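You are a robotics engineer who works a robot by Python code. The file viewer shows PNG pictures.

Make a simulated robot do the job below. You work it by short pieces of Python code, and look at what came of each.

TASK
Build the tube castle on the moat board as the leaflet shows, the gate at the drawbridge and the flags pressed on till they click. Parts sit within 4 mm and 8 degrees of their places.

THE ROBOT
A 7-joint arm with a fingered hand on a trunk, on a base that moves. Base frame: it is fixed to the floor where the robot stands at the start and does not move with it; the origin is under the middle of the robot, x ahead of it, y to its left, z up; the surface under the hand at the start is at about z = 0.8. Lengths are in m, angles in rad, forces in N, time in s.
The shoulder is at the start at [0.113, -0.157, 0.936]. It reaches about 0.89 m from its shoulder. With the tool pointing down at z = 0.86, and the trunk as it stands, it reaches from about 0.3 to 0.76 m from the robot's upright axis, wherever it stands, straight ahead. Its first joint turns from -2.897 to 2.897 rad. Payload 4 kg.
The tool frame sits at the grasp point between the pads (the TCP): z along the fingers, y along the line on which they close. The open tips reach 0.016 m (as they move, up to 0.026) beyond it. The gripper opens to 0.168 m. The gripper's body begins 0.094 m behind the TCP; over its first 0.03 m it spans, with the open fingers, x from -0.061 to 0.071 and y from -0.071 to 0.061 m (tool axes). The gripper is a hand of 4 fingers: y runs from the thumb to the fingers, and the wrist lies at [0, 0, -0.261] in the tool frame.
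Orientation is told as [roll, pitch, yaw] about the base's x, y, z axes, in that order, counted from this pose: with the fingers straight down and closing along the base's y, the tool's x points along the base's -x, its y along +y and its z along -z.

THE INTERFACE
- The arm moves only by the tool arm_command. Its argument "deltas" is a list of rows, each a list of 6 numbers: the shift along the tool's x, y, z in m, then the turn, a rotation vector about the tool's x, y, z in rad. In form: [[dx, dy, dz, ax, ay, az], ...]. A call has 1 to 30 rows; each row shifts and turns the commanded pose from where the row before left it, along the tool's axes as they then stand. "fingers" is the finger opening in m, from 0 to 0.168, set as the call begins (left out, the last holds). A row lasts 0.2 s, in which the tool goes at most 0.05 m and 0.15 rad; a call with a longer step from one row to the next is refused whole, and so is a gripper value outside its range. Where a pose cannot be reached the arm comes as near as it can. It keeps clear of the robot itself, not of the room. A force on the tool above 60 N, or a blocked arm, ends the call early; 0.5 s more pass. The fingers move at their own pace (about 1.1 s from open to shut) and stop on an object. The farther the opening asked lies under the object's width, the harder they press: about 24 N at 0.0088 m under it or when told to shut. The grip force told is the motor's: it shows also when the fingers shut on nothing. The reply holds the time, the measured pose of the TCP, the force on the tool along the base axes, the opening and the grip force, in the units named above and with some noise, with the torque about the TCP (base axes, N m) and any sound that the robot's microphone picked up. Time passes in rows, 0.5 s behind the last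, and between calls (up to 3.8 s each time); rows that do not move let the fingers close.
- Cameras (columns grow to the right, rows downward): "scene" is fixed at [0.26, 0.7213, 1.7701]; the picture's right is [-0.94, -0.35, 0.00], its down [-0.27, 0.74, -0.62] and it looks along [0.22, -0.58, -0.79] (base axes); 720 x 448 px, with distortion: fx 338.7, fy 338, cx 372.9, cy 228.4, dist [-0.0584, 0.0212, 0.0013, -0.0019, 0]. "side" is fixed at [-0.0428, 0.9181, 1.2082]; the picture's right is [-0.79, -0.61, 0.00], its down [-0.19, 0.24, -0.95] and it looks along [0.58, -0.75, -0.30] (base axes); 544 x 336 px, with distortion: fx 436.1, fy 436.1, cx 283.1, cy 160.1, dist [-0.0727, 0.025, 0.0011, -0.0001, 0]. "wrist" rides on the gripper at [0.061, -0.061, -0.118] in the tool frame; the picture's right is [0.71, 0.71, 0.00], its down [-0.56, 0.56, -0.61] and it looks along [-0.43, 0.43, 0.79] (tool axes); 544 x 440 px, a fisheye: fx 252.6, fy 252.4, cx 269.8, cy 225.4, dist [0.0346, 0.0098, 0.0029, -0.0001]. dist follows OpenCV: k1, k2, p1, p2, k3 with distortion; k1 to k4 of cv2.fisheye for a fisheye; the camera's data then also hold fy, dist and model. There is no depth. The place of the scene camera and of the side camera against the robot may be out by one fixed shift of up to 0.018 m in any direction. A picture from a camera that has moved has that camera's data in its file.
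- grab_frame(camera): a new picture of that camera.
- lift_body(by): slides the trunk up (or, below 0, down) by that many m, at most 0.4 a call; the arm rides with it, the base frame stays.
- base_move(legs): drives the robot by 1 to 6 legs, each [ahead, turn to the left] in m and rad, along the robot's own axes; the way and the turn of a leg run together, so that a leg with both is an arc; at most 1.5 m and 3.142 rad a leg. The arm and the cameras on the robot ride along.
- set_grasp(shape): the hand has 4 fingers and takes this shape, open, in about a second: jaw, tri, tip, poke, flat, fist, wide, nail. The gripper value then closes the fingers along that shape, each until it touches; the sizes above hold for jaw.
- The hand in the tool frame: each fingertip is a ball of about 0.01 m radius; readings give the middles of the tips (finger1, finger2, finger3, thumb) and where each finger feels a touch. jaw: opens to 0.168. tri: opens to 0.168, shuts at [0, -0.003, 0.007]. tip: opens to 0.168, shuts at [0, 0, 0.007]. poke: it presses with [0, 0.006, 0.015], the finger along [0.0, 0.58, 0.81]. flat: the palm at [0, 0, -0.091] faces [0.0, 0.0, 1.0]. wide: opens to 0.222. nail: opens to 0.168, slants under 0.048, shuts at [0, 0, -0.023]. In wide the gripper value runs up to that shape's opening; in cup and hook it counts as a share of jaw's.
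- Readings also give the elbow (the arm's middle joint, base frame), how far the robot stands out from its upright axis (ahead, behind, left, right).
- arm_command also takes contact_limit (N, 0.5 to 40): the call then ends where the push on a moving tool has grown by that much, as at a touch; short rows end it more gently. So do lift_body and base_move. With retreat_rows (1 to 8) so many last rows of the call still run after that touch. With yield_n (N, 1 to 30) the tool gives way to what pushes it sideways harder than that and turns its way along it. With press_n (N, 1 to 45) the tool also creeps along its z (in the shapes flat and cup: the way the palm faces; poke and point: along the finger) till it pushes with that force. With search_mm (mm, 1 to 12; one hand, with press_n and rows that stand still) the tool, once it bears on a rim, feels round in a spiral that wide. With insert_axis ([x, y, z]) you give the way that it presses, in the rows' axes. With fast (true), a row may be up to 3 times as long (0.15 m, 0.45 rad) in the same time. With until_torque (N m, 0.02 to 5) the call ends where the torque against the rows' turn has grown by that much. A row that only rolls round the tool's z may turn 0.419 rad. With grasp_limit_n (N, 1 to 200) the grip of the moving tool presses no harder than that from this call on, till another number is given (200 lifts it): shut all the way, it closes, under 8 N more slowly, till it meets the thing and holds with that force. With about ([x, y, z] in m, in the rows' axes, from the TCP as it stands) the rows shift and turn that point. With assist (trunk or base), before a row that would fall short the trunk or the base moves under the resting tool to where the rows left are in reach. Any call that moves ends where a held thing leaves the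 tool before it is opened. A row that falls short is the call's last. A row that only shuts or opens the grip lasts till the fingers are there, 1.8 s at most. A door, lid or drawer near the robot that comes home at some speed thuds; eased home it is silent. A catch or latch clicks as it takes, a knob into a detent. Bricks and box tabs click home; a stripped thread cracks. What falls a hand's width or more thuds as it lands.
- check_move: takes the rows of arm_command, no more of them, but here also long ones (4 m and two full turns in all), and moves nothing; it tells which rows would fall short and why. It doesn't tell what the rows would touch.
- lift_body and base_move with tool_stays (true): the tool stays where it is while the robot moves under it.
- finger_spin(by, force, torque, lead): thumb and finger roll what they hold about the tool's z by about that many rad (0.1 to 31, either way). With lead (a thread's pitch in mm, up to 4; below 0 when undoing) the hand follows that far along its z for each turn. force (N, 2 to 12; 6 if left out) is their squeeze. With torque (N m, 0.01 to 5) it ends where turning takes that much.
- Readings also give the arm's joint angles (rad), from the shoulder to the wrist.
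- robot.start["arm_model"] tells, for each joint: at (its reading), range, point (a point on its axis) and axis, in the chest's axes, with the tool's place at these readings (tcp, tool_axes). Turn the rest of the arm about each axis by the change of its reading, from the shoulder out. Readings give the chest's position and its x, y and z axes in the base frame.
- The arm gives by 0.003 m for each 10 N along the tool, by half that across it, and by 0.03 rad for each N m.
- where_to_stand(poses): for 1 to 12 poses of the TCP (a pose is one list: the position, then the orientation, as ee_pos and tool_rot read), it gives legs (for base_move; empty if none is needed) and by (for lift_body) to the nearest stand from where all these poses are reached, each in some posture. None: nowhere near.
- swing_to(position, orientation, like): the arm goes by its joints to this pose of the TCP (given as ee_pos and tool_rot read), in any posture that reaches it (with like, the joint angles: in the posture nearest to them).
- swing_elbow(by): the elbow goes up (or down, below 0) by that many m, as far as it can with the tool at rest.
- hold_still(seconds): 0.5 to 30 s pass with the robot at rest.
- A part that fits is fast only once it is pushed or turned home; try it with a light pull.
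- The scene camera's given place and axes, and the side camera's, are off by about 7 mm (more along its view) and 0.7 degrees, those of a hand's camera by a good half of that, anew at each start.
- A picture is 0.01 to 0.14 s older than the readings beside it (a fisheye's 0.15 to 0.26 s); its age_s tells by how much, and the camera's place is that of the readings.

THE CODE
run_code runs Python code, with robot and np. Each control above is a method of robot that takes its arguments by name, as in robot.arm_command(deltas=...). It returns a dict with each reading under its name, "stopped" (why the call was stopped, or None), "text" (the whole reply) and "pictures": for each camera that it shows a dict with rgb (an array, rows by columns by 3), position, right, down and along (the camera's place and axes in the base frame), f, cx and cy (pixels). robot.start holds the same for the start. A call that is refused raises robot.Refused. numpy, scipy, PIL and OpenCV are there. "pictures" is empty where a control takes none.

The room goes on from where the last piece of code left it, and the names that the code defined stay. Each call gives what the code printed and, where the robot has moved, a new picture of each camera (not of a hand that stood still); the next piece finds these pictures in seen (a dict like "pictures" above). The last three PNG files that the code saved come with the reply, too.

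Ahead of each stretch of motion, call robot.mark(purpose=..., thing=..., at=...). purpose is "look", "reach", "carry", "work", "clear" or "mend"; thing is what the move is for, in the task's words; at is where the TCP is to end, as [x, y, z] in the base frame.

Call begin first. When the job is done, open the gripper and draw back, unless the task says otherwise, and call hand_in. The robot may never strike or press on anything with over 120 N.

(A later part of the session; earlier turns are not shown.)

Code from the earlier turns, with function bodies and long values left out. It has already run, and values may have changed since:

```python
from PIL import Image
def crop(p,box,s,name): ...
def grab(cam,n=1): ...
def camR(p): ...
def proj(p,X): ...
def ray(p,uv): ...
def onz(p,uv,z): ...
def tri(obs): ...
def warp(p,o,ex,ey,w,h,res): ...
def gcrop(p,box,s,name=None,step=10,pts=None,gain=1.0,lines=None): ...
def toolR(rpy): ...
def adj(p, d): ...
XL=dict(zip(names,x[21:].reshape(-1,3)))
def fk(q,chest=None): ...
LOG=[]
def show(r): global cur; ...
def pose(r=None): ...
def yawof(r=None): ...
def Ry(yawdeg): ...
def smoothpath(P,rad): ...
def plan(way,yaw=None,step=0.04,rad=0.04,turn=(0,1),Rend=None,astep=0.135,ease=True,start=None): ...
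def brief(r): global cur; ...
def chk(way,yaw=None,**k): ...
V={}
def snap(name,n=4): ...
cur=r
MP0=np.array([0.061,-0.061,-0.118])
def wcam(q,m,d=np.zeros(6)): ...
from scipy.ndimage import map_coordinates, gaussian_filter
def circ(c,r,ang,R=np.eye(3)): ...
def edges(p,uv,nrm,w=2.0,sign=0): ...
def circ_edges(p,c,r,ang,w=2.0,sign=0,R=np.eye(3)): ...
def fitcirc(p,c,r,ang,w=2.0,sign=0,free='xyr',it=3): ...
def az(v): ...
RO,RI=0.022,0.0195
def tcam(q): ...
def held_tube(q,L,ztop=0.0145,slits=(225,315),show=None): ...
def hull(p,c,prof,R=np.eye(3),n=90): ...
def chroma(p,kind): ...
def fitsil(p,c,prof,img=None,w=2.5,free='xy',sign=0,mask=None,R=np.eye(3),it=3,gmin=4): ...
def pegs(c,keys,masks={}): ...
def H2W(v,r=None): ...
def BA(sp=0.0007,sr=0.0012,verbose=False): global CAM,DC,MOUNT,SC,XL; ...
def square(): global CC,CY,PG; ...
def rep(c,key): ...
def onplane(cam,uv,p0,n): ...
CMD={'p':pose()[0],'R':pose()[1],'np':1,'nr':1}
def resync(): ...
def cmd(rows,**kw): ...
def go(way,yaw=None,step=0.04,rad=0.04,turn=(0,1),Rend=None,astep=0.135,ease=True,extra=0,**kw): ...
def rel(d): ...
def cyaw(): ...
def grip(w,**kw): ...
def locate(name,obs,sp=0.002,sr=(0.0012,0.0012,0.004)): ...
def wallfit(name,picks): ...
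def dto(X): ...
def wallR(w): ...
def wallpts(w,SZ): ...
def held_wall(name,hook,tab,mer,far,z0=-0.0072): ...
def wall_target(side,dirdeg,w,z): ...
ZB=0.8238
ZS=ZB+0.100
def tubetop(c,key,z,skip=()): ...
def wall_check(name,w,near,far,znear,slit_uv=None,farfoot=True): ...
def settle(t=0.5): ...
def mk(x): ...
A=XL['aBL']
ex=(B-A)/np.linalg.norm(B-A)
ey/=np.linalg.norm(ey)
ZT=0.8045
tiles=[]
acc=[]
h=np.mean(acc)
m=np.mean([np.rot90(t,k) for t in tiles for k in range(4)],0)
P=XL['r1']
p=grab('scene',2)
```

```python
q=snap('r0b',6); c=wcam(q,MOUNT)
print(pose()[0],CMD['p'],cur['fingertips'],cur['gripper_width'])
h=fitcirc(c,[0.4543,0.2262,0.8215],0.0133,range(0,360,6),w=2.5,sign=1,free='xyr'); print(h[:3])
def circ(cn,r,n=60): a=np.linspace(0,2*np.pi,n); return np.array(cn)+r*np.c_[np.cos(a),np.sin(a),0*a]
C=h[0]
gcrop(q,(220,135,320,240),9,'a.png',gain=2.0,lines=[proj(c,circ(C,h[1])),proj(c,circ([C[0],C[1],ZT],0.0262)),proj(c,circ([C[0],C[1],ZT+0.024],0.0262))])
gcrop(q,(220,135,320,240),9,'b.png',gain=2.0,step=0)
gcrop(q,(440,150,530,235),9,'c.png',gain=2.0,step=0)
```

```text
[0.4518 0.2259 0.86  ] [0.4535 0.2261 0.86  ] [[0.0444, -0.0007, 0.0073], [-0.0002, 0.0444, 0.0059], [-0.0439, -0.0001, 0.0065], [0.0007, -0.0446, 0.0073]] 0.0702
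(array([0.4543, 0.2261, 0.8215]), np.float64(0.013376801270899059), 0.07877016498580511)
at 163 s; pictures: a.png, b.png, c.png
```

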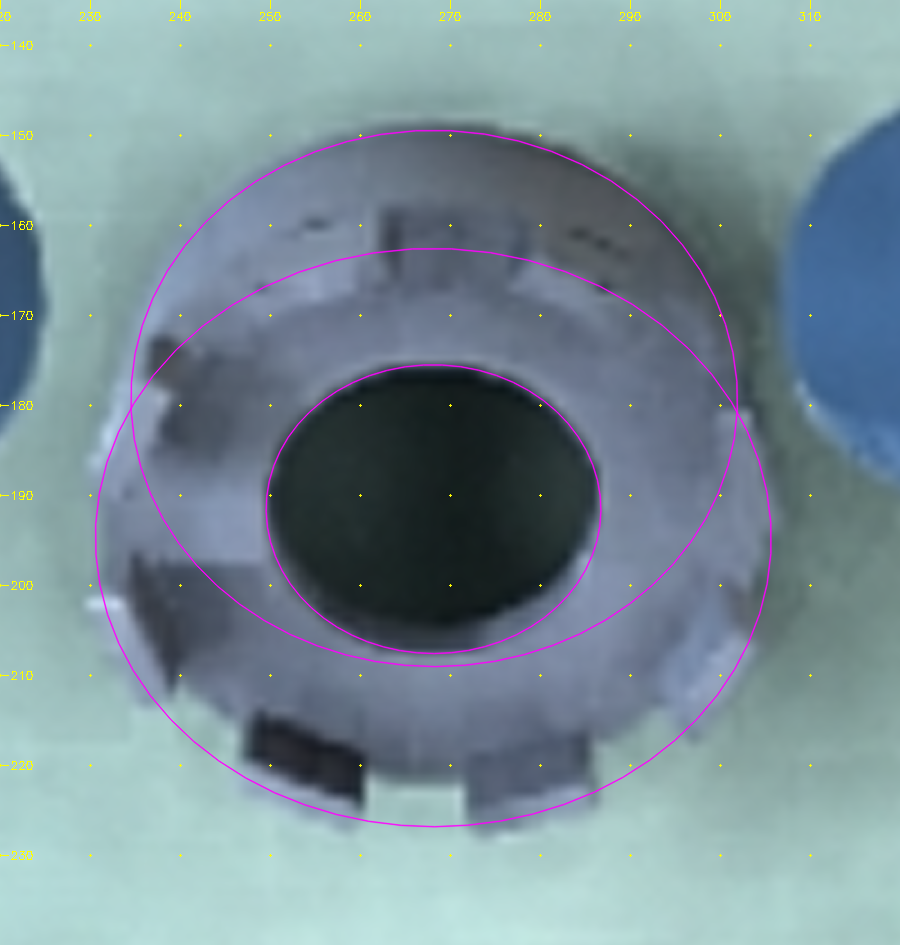

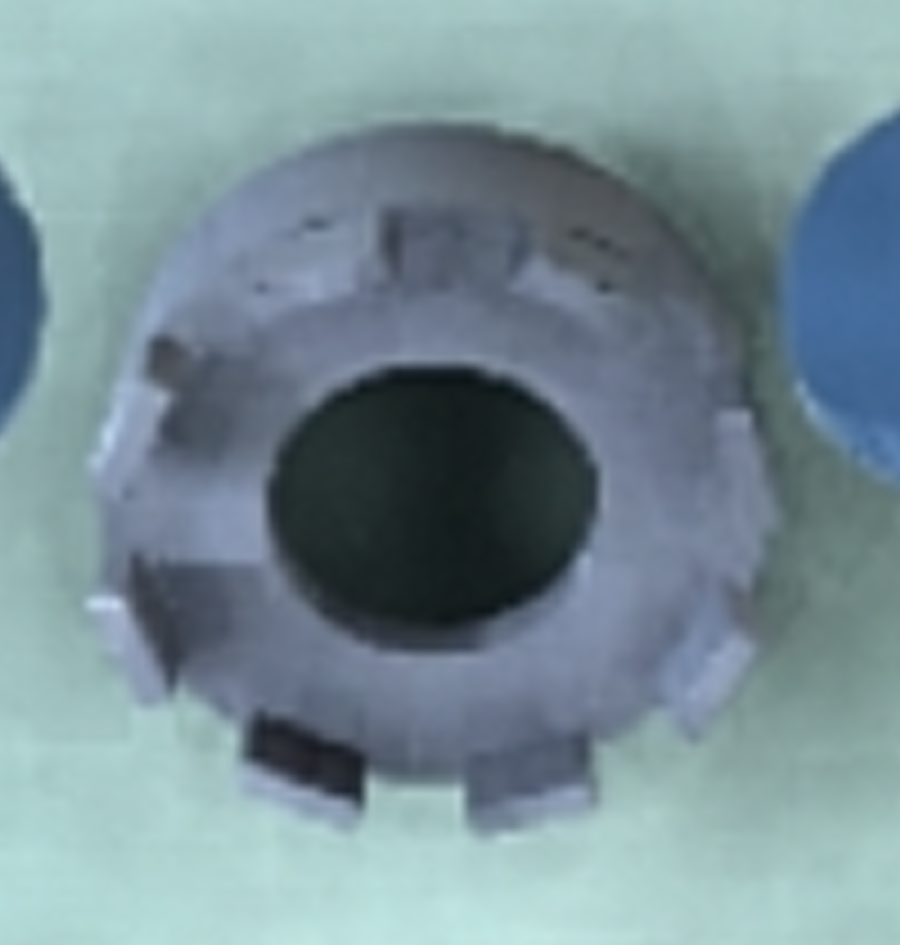

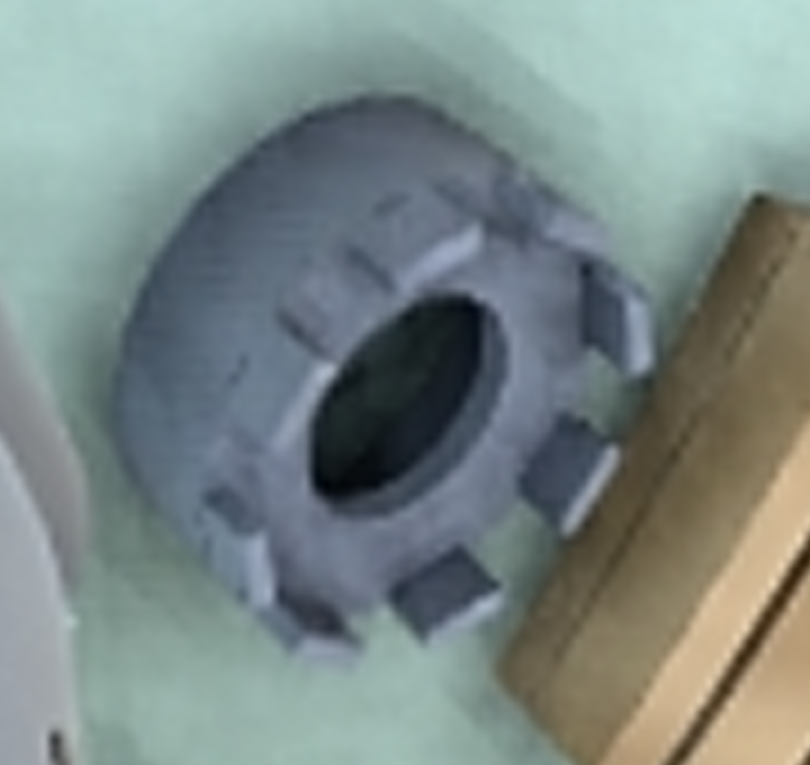

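```python
robot.mark(purpose='reach',thing='battlement ring',at=[0.4545,0.2261,0.8245])
go([[0.4547,0.2261,0.8245]],-51.2,step=0.015,extra=1)
```

```text
t 163.8 pos [0.4564, 0.2266, 0.8236] rot [0.0, -0.002, -0.893] (-51.2) F [-0.5, -0.4, -0.3] T [-0.01, -0.02, 0.0] w 0.0702 0.0 q [0.278, 1.55, 0.293, 2.381, 0.0, 0.466, -0.99] STOP: None
    joints allow a turn about the tool's z of: [3.84, -1.92]
at 164 s; pictures: scene, wrist, side
```

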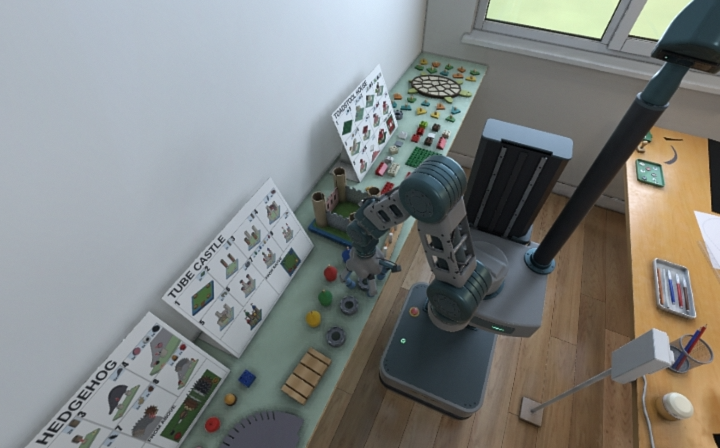

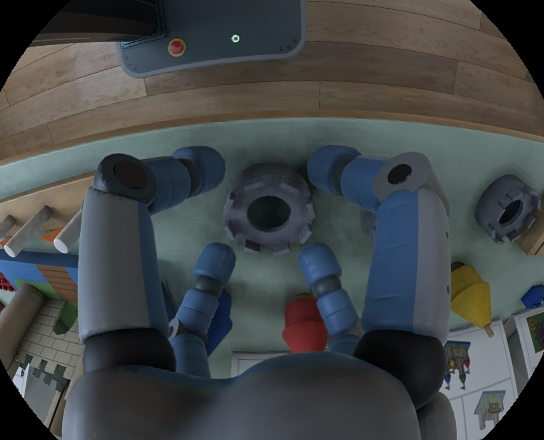

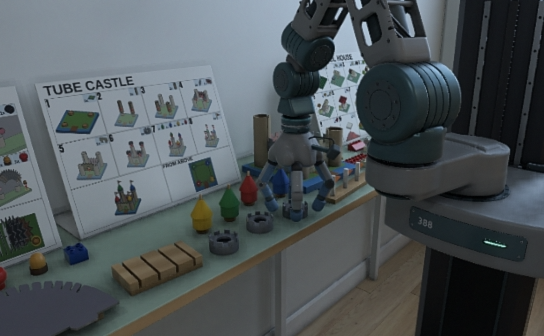

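```python
grip(0.03,grasp_limit_n=10)
print(cur['fingertips'])
q=snap('r1g',4); t=tcam(q)
gcrop(q,(190,130,350,290),6,'a.png',gain=2.0)
h=fitcirc(t,[0,0,0.8215-pose()[0][2]],0.01338,range(0,360,6),w=5,sign=1,free='xyr'); print(h[:3])
```

```text
t 165.1 pos [0.4562, 0.2266, 0.8237] rot [0.0, -0.002, -0.893] (-51.2) F [-0.8, -1.7, -0.3] T [0.01, 0.02, 0.01] w 0.0487 9.8 q [0.278, 1.55, 0.291, 2.381, 0.002, 0.466, -0.99] STOP: None
    mean force: [-0.17, 0.1, 0.45]
    touch: [[0.0276, -0.0008, 0.007], [0.0007, 0.0272, 0.0068], [-0.0256, 0.0011, 0.0066], [-0.0009, -0.0255, 0.0057]]
    joints allow a turn about the tool's z of: [3.84, -1.92]
[[0.0331, -0.0004, 0.007], [-0.0006, 0.0341, 0.0059], [-0.0331, 0.0002, 0.0065], [0.0004, -0.0334, 0.0058]]
Traceback (most recent call last):
  File "code87", line 5, in <module>
    h=fitcirc(t,[0,0,0.8215-pose()[0][2]],0.01338,range(0,360,6),w=5,sign=1,free='xyr'); print(h[:3])
  File "code15", line 24, in fitcirc
    e=circ_edges(p,c,r,ang,w if i==0 else min(w,1.5),sign); rs=ray(p,e)
  File "code15", line 18, in circ_edges
    uv=proj(p,circ(c,r,ang,R));t=proj(p,circ(c,r,ang+0.5,R))-uv;t/=np.linalg.norm(t,axis=1)[:,None]
              ~~~~^^^^^^^^^^^
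TypeError: circ() takes from 2 to 3 positional arguments but 4 were given
at 165 s; pictures: scene, wrist, side, a.png
```

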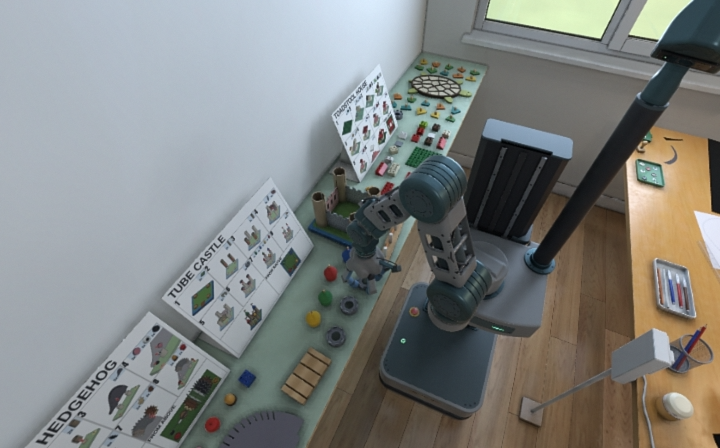

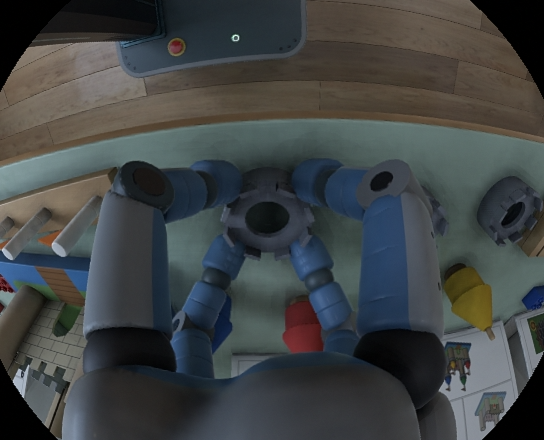

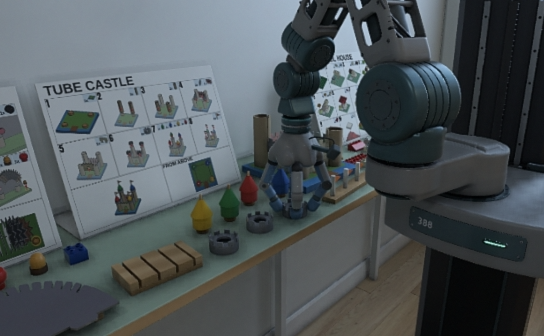

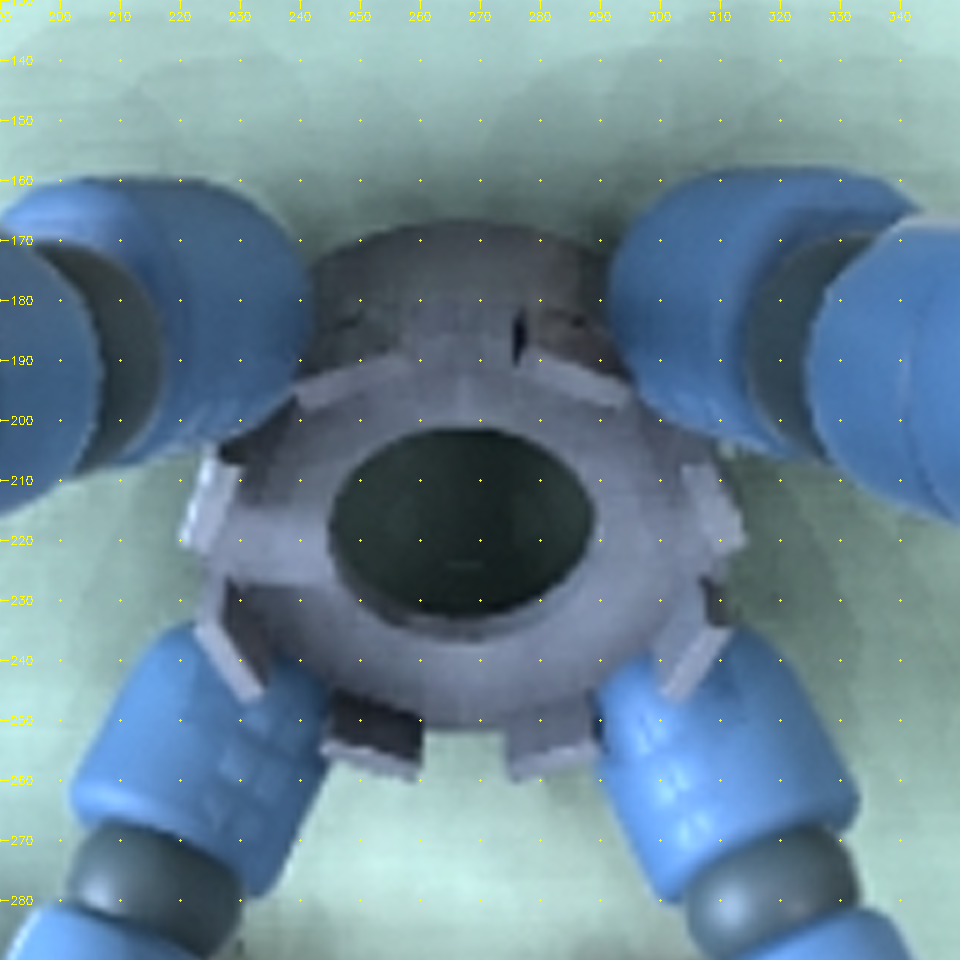

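```python
def circ(c,r,ang,R=np.eye(3)):
    a=np.radians(np.asarray(ang,float)); return np.array(c)+r*np.stack([np.cos(a),np.sin(a),0*a],1)@R.T
A360=np.arange(0,361,5)
def ringhand(name,z0=-0.0022,show='a.png'):
    q=V[name]; t=tcam(q)
    h=fitcirc(t,[0,0,z0],0.01338,list(range(70,381,5)),w=4,sign=1,free='xyr')
    h2=fitcirc(t,h[0],0.01338,list(range(70,381,5)),w=1.5,sign=1,free='xyz')
    print('hole',h[:3],h2[:3]); C=h[0]
    b=fitcirc(t,C-[0,0,0.017],0.0262,range(200,251,3),w=3,sign=1,free='z'); print('bottom',b[:3])
    if show: gcrop(q,(205,125,330,275),7,show,gain=2.0,lines=[proj(t,circ(C,h[1],A360)),proj(t,circ(C-[0,0,0.017],0.0262,A360)),proj(t,circ(C+[0,0,0.007],0.0262,A360))],pts=h[3])
    return C
print(ringhand('r1g'))
print(chk([[0.458,0.22,0.93],[0.49,0.17,0.965],[0.549,0.076,0.965],[0.549,0.076,0.952]],-51.1))
```

```text
hole (array([ 0.0004,  0.0003, -0.0022]), np.float64(0.013347794150166955), 0.06981229038323725) (array([ 0.0004,  0.0004, -0.0023]), 0.01338, 0.06945250378619441)
bottom (array([ 0.0004,  0.0003, -0.021 ]), 0.0262, 0.05705315843493319)
[ 0.0004  0.0003 -0.0022]
every row is in reach
fingertips at the last pose, as now bent (base frame): [[0.527, 0.1, 0.945], [0.574, 0.096, 0.946], [0.568, 0.049, 0.945], [0.522, 0.054, 0.946]]
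None
at 165 s; pictures: scene, wrist, side, a.png
```

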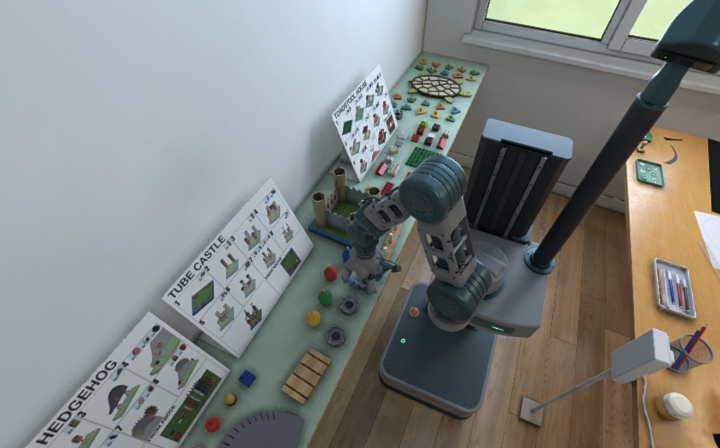

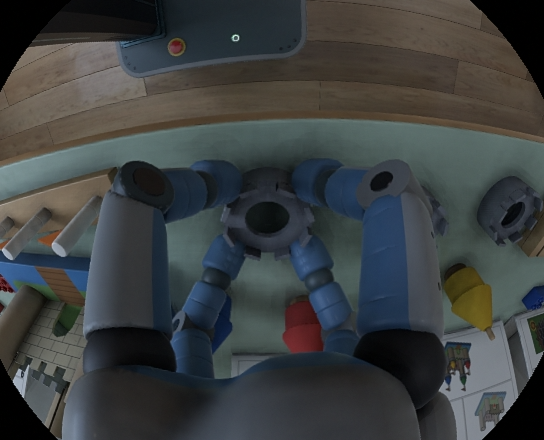

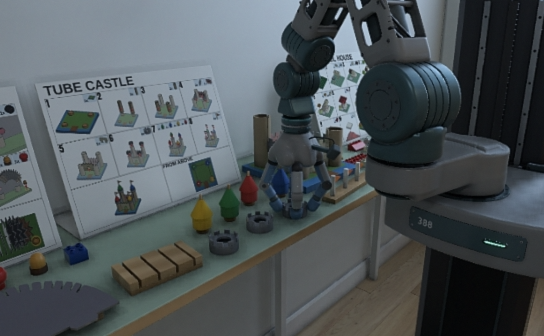

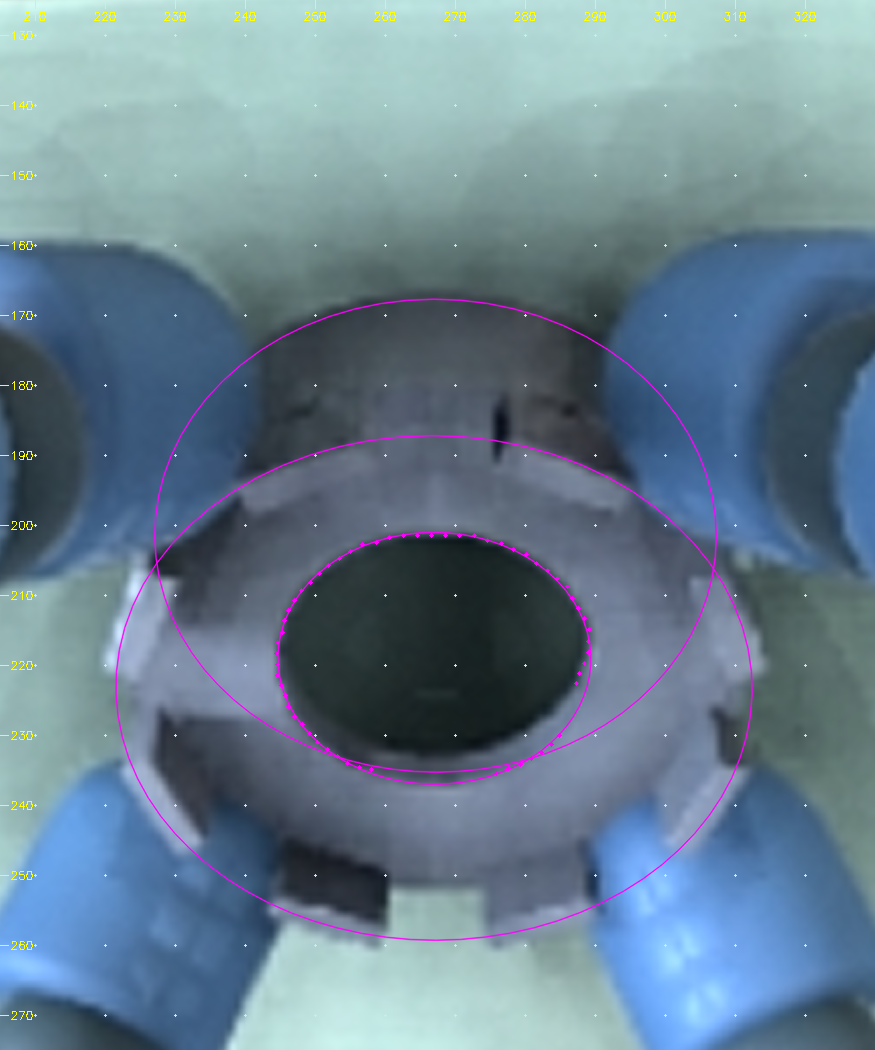

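```python
robot.mark(purpose='carry',thing='battlement ring',at=[0.549,0.076,0.93])
go([[0.458,0.222,0.91],[0.50,0.15,0.964],[0.549,0.076,0.964],[0.549,0.076,0.951]],-51.1,step=0.035,rad=0.03,extra=2)
q=snap('r1h',5); C=ringhand('r1h',show=None); c=wcam(q,MOUNT)
print('ring world',H2W(C))
T=np.array([0.549,0.076,ZS])
gcrop(q,(190,100,350,280),6,'a.png',gain=2.0,lines=[proj(c,circ(T,RO,A360)),proj(c,circ(T,RI,A360)),proj(c,circ([T[0],T[1],ZB],RO,A360))])
gcrop(q,(190,100,350,280),6,'b.png',gain=2.0,step=0)
gcrop(grab('side',4),(240,60,360,190),8,'c.png',gain=1.6)
```

```text
t 167.5 pos [0.5483, 0.0767, 0.9523] rot [0.0, -0.002, -0.893] (-51.2) F [0.2, 0.2, -0.6] T [0.04, 0.03, -0.01] w 0.0488 10.2 q [0.656, 1.457, 0.234, 1.88, 0.0, 1.026, -1.276] STOP: None
    mean force: [0.63, -0.22, -0.07]
    touch: [[0.0261, -0.0014, 0.0072], [0.0011, 0.0271, 0.0071], [-0.0255, 0.001, 0.0061], [-0.0012, -0.0264, 0.0061]]
    joints allow a turn about the tool's z of: [4.189, -1.745]
hole (array([ 0.0004,  0.0004, -0.0022]), np.float64(0.01338370315495384), 0.11283853665458154) (array([ 0.0004,  0.0004, -0.0022]), 0.01338, 0.07264030608428607)
bottom (array([ 0.0004,  0.0004, -0.021 ]), 0.0262, 0.11906989846543342)
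ring world [0.5489 0.0766 0.9501]
at 168 s; pictures: scene, wrist, side, a.png, b.png, c.png
```

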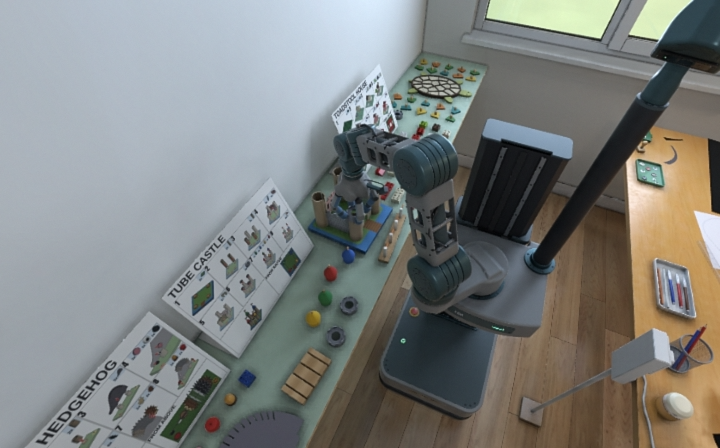

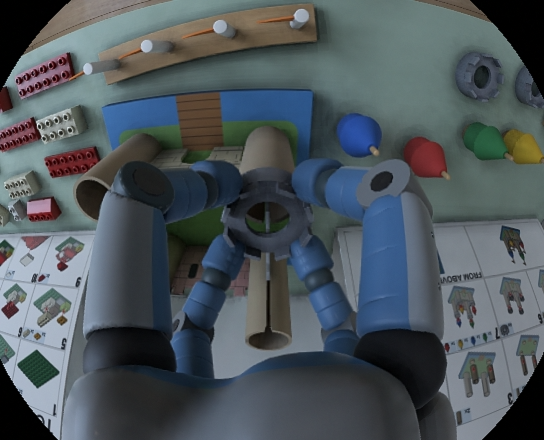

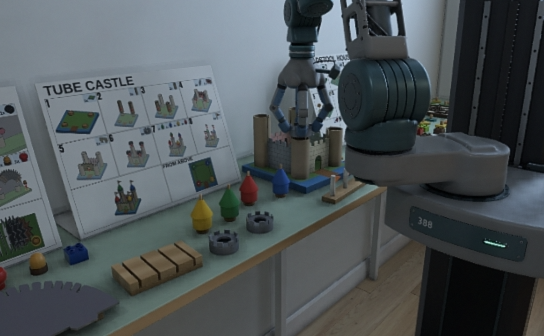

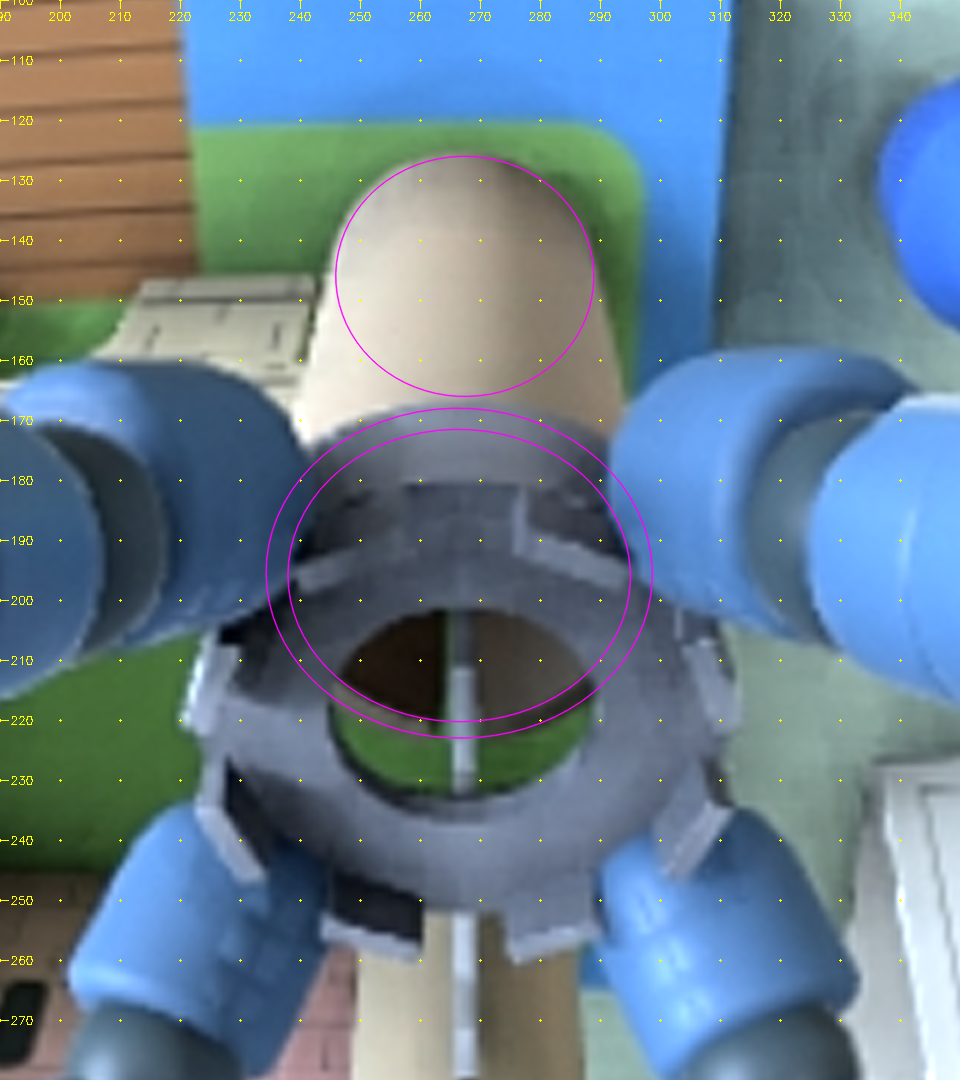

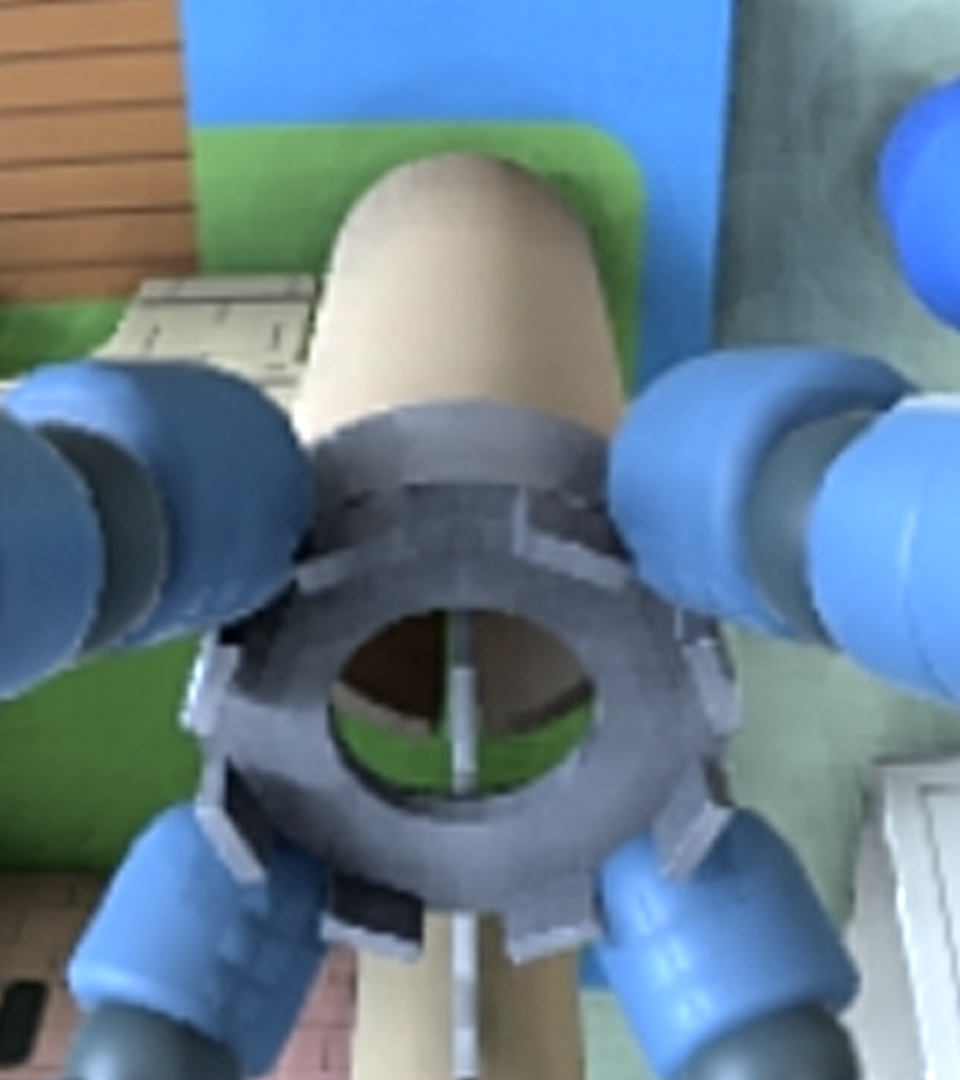

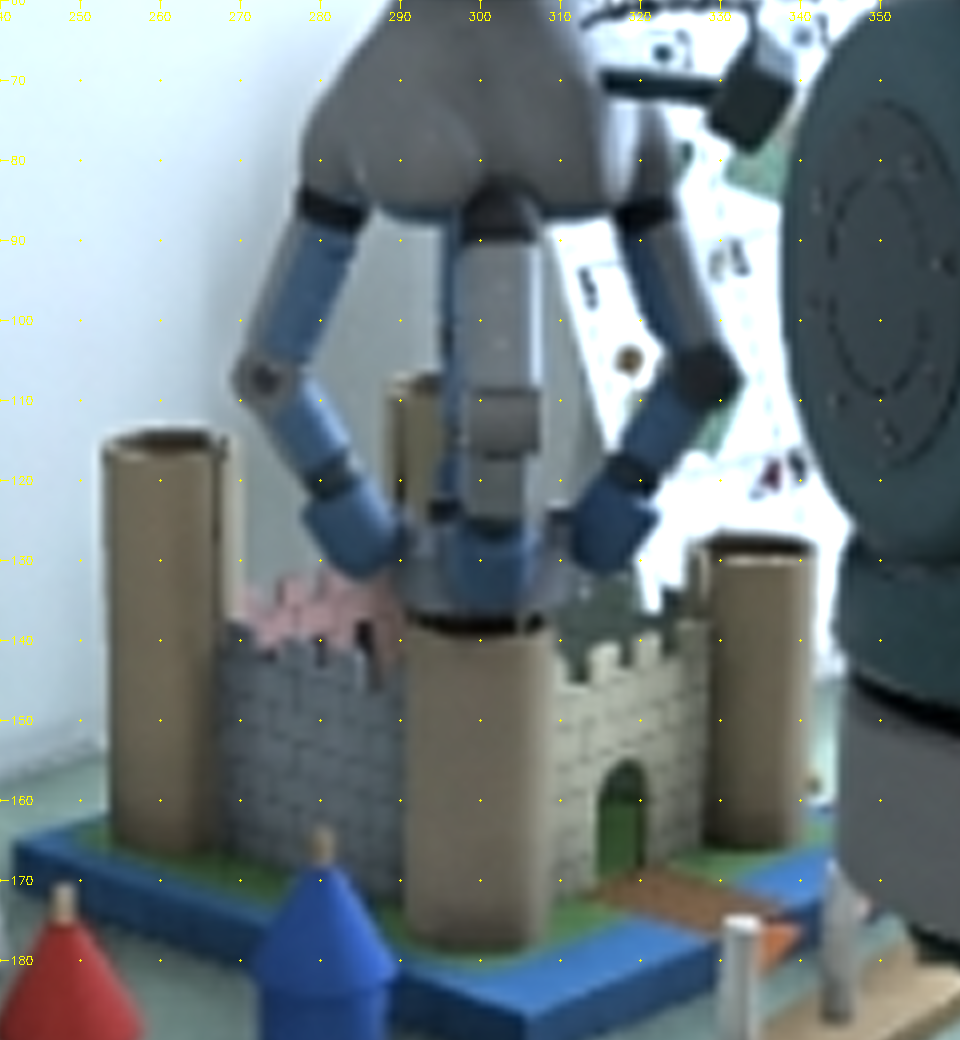

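```python
go([rel([0.0001,-0.0005,-0.006]),rel([0.0001,-0.0005,-0.026])],cyaw(),step=0.005,rad=0.002,contact_limit=2.5)
settle()
q=snap('r1s',5); C=ringhand('r1s',show='a.png'); print('ring world',H2W(C))
gcrop(grab('side',4),(240,60,360,190),8,'c.png',gain=1.6)
```

```text
t 168.9 pos [0.5501, 0.0738, 0.943] rot [0.0, -0.002, -0.893] (-51.2) F [-0.4, -0.3, 1.0] T [-0.01, 0.03, 0.03] w 0.0487 9.6 q [0.658, 1.459, 0.251, 1.89, 0.0, 0.998, -1.279] STOP: stopped in row 4: the force on the tool changed by as much as was asked; the commanded pose now lies on the row's line, as far along as the tool got
    touch: [[0.0265, -0.0004, 0.0074], [0.0007, 0.0268, 0.0049], [-0.0259, 0.0015, 0.0072], [-0.0008, -0.0261, 0.0057]]
    joints allow a turn about the tool's z of: [4.189, -1.745]
    stopped in row 4: the force on the tool changed by as much as was asked; the commanded pose now lies on the row's line, as far along as the tool got
t 169.4 pos [0.55, 0.0739, 0.9431] rot [0.0, -0.002, -0.893] (-51.2) F [0.5, -0.1, 0.5] T [-0.01, -0.03, 0.01] w 0.0487 10.3 q [0.658, 1.459, 0.251, 1.89, 0.0, 0.998, -1.279] STOP: None
    mean force: [-0.35, -0.02, 0.82]
    touch: [[0.0255, -0.0015, 0.0069], [0.0016, 0.0268, 0.0058], [-0.0264, 0.0009, 0.0068], [-0.0006, -0.0258, 0.0063]]
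hole (array([ 0.0005,  0.0005, -0.0022]), np.float64(0.013403671041645093), 0.06899484524545973) (array([ 0.0004,  0.0003, -0.0019]), 0.01338, 0.06771513567557091)
bottom (array([ 0.0005,  0.0005, -0.0209]), 0.0262, 0.13261542622021796)
ring world [0.5507 0.0738 0.9409]
at 169 s; pictures: scene, wrist, side, a.png, c.png
```

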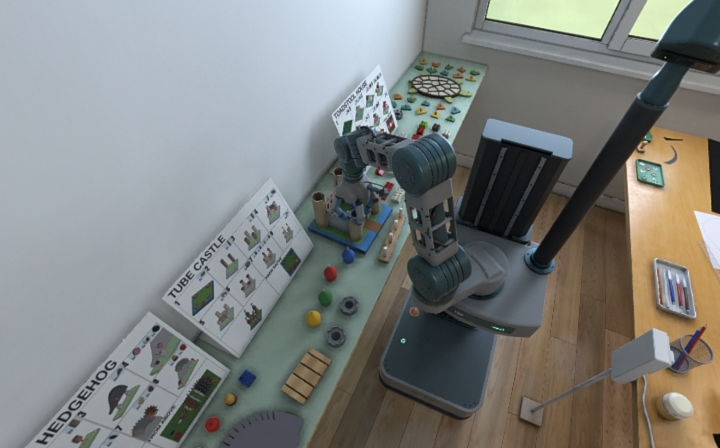

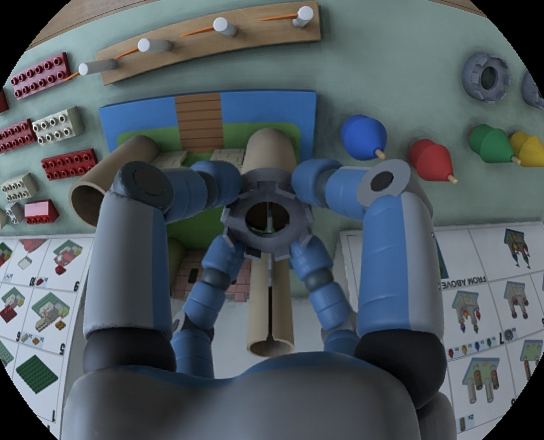

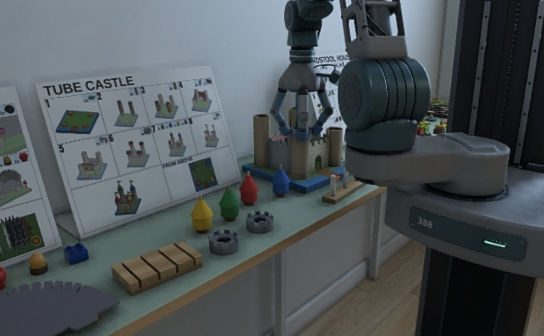

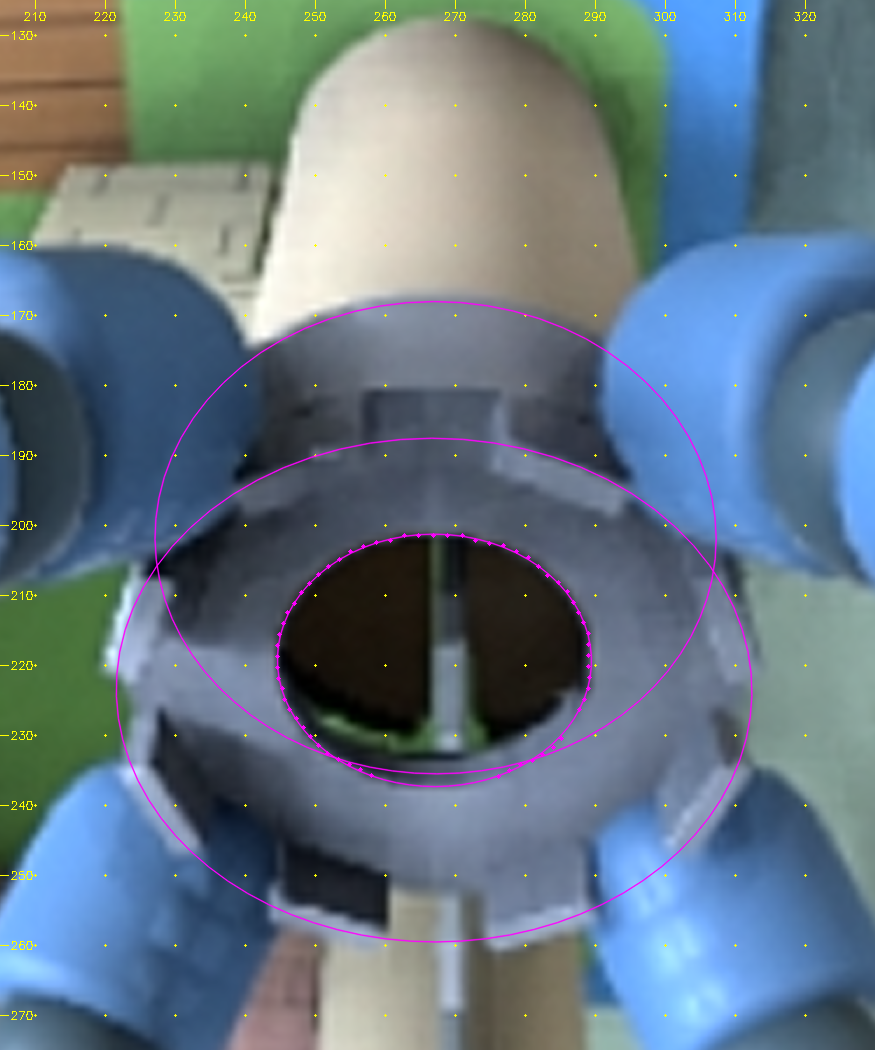

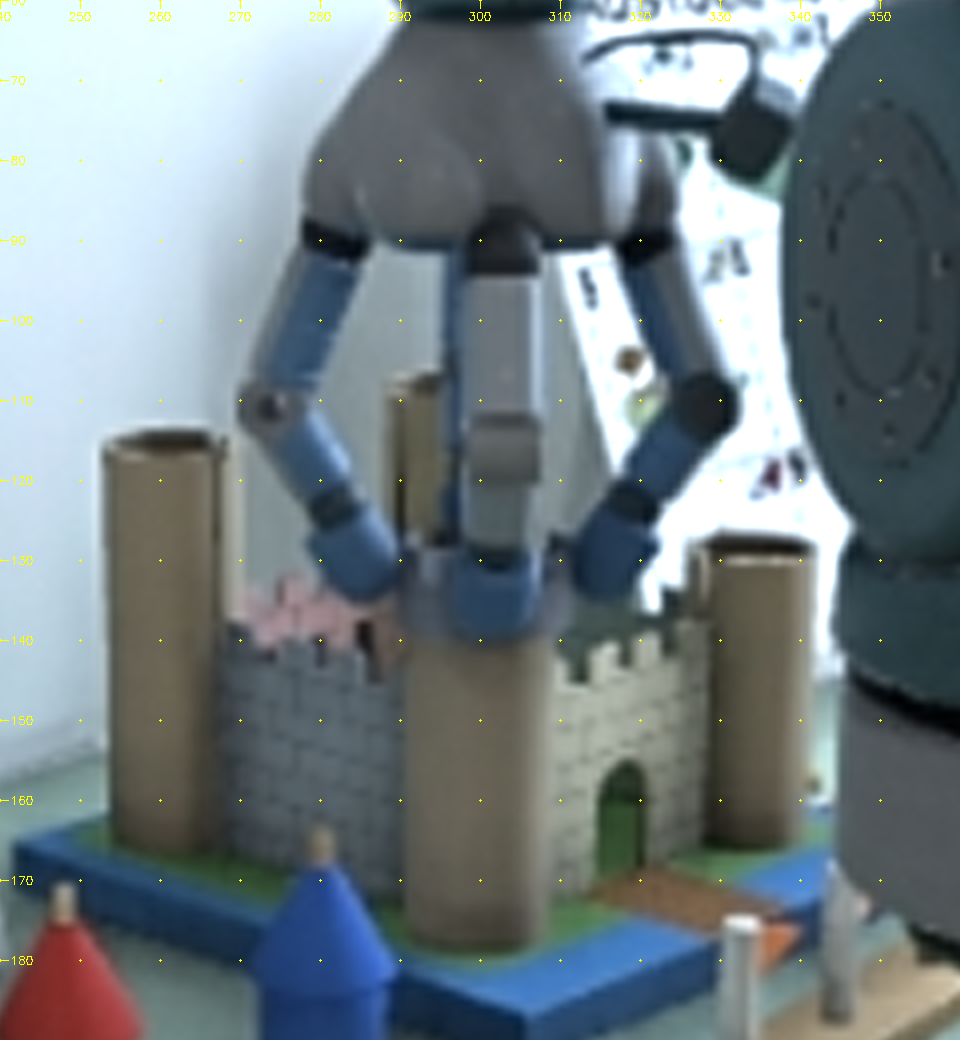

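```python
go([rel([-0.0018,0.0024,0.001])],cyaw(),step=0.004,extra=1)
print(H2W(C))
```

```text
t 169.9 pos [0.5464, 0.0776, 0.9434] rot [0.0, -0.002, -0.893] (-51.2) F [0.8, -0.2, 0.7] T [0.0, -0.03, -0.02] w 0.0487 10.3 q [0.651, 1.464, 0.244, 1.899, 0.0, 0.995, -1.276] STOP: None
    touch: [[0.0259, -0.0019, 0.007], [0.0005, 0.0278, 0.0058], [-0.026, 0.0016, 0.0071], [-0.0007, -0.0258, 0.0062]]
    joints allow a turn about the tool's z of: [4.189, -1.745]
[0.5471 0.0775 0.9412]
at 170 s; pictures: scene, wrist, side
```

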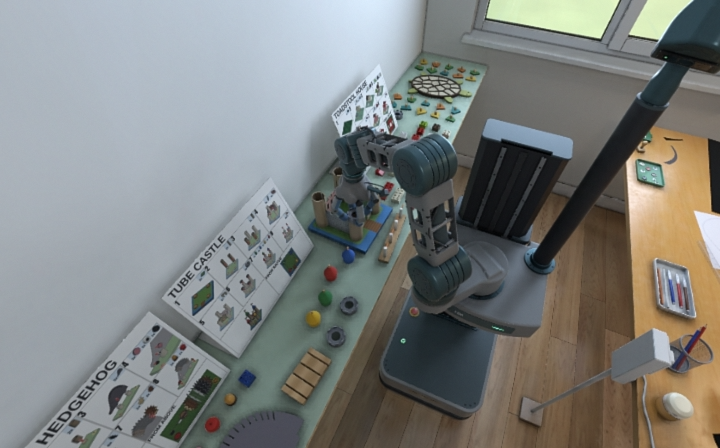

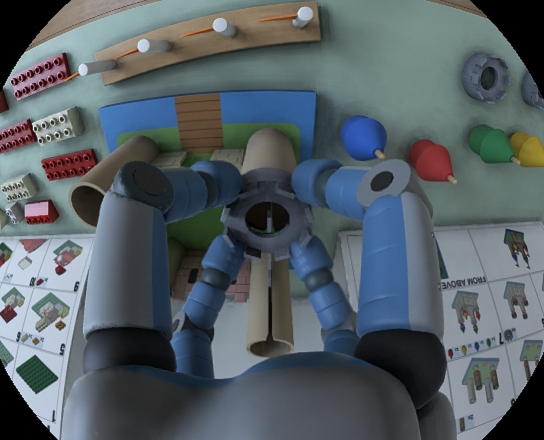

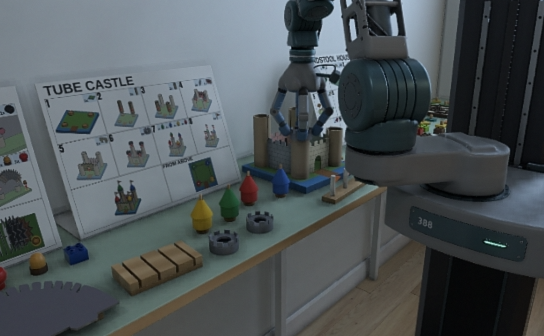

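```python
r=robot.grab_frame(camera='wrist'); print([k for k in r]); print(r.get('ee_pos'),r.get('t'))
q=snap('r1h2',5); print(q['position'], q['tcp']+q['Rt']@MP0)
c=wcam(q,MOUNT); T=np.array([0.549,0.076,ZS])
gcrop(q,(215,115,320,250),7,'a.png',gain=2.2,lines=[proj(c,circ(T,RO,A360)),proj(c,circ(T,RI,A360)),proj(c,circ([T[0],T[1],ZB],RO,A360))])
for l in LOG[-60:]:
    print(l['t'],l['ee_pos'],l['stopped'] and l['stopped'][:20])
```

```text
['stopped', 'text', 'taken', 'pictures']
None None
[0.4602 0.086  1.0605] [0.4605 0.087  1.0613]
36.5 [0.609, 0.3337, 0.9287] None
37.9 [0.6411, 0.281, 0.9144] None
39.0 [0.6415, 0.2835, 0.8906] None
40.2 [0.6416, 0.2836, 0.8904] None
44.3 [0.5383, -0.0613, 0.9304] None
46.5 [0.5349, -0.0582, 0.9075] stopped in row 8: th
47.6 [0.535, -0.0583, 0.9071] None
48.9 [0.5203, -0.0688, 0.9844] None
51.6 [0.4959, -0.5101, 0.9843] None
53.7 [0.4193, -0.7204, 0.9285] None
55.0 [0.4141, -0.7182, 0.8898] None
56.2 [0.4136, -0.7182, 0.8896] None
59.2 [0.4592, -0.5489, 1.0307] None
62.6 [0.4858, -0.0988, 1.03] None
66.1 [0.5504, 0.0766, 0.9278] None
68.3 [0.5495, 0.0747, 0.9093] stopped in row 8: th
69.4 [0.5491, 0.0743, 0.909] None
73.4 [0.5061, 0.5915, 0.9234] None
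75.4 [0.5079, 0.5944, 0.8901] None
76.7 [0.508, 0.5943, 0.89] None
78.4 [0.5081, 0.5938, 0.9914] None
82.9 [0.6025, -0.0629, 1.0479] None
86.5 [0.5984, -0.0658, 0.9821] None
90.7 [0.5986, -0.0657, 0.9001] stopped in row 16: t
91.9 [0.5986, -0.0658, 0.8998] None
96.6 [0.5053, 0.5625, 0.9204] None
98.3 [0.5019, 0.5622, 0.8898] None
99.5 [0.5019, 0.5622, 0.89] None
100.6 [0.5015, 0.5624, 0.9214] None
104.8 [0.6768, -0.0061, 1.0469] None
107.0 [0.676, -0.0032, 1.0165] None
112.7 [0.6775, -0.0037, 0.901] stopped in row 22: t
114.0 [0.6775, -0.0036, 0.9009] None
118.2 [0.4935, 0.5009, 0.9204] None
120.0 [0.4897, 0.4981, 0.8884] None
121.3 [0.4898, 0.4982, 0.8885] None
122.4 [0.4896, 0.4983, 0.9193] None
126.1 [0.615, 0.0688, 1.047] None
129.7 [0.613, 0.0685, 0.9808] None
132.4 [0.6132, 0.0689, 0.936] stopped in row 10: t
133.6 [0.6142, 0.0699, 0.94] None
136.4 [0.6131, 0.0688, 0.898] stopped in row 11: t
137.7 [0.6131, 0.0689, 0.8976] None
141.2 [0.4979, 0.5329, 0.9212] None
141.7 [0.4982, 0.5325, 0.9213] None
143.6 [0.4972, 0.5299, 0.891] None
144.8 [0.4972, 0.53, 0.8909] None
145.9 [0.4969, 0.5305, 0.9202] None
150.2 [0.5401, 0.0058, 1.0135] None
152.4 [0.5415, 0.009, 0.9823] None
156.6 [0.542, 0.0105, 0.9014] stopped in row 16: t
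158.0 [0.5421, 0.0103, 0.9011] None
159.3 [0.5427, 0.0079, 0.9559] None
162.7 [0.4518, 0.2259, 0.86] None
163.8 [0.4564, 0.2266, 0.8236] None
165.1 [0.4562, 0.2266, 0.8237] None
167.5 [0.5483, 0.0767, 0.9523] None
168.9 [0.5501, 0.0738, 0.943] stopped in row 4: th
169.4 [0.55, 0.0739, 0.9431] None
169.9 [0.5464, 0.0776, 0.9434] None
at 170 s; pictures: a.png
```

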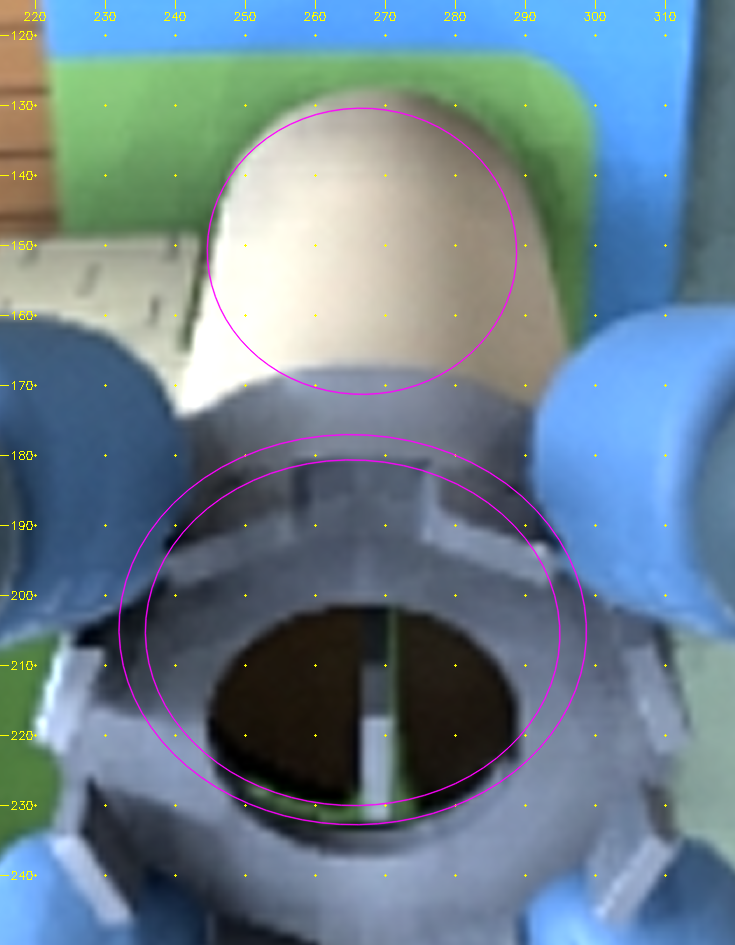

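```python
settle()
q=snap('r1h2',5); print(H2W(C))
c=wcam(q,MOUNT); T=np.array([0.549,0.076,ZS])
gcrop(q,(215,115,320,250),7,'a.png',gain=2.2,lines=[proj(c,circ(T,RO,A360)),proj(c,circ(T,RI,A360)),proj(c,circ([T[0],T[1],ZB],RO,A360))])
```

```text
t 170.4 pos [0.5466, 0.0773, 0.9433] rot [0.0, -0.002, -0.893] (-51.2) F [-0.7, 0.0, 0.5] T [0.01, -0.05, -0.01] w 0.0487 10.1 q [0.651, 1.464, 0.244, 1.899, 0.0, 0.995, -1.276] STOP: None
    mean force: [0.15, -0.22, 0.86]
    touch: [[0.0261, -0.0023, 0.0072], [0.0016, 0.027, 0.0058], [-0.0261, 0.001, 0.0069], [-0.0004, -0.026, 0.006]]
[0.5473 0.0772 0.9411]
at 170 s; pictures: scene, wrist, side, a.png
```

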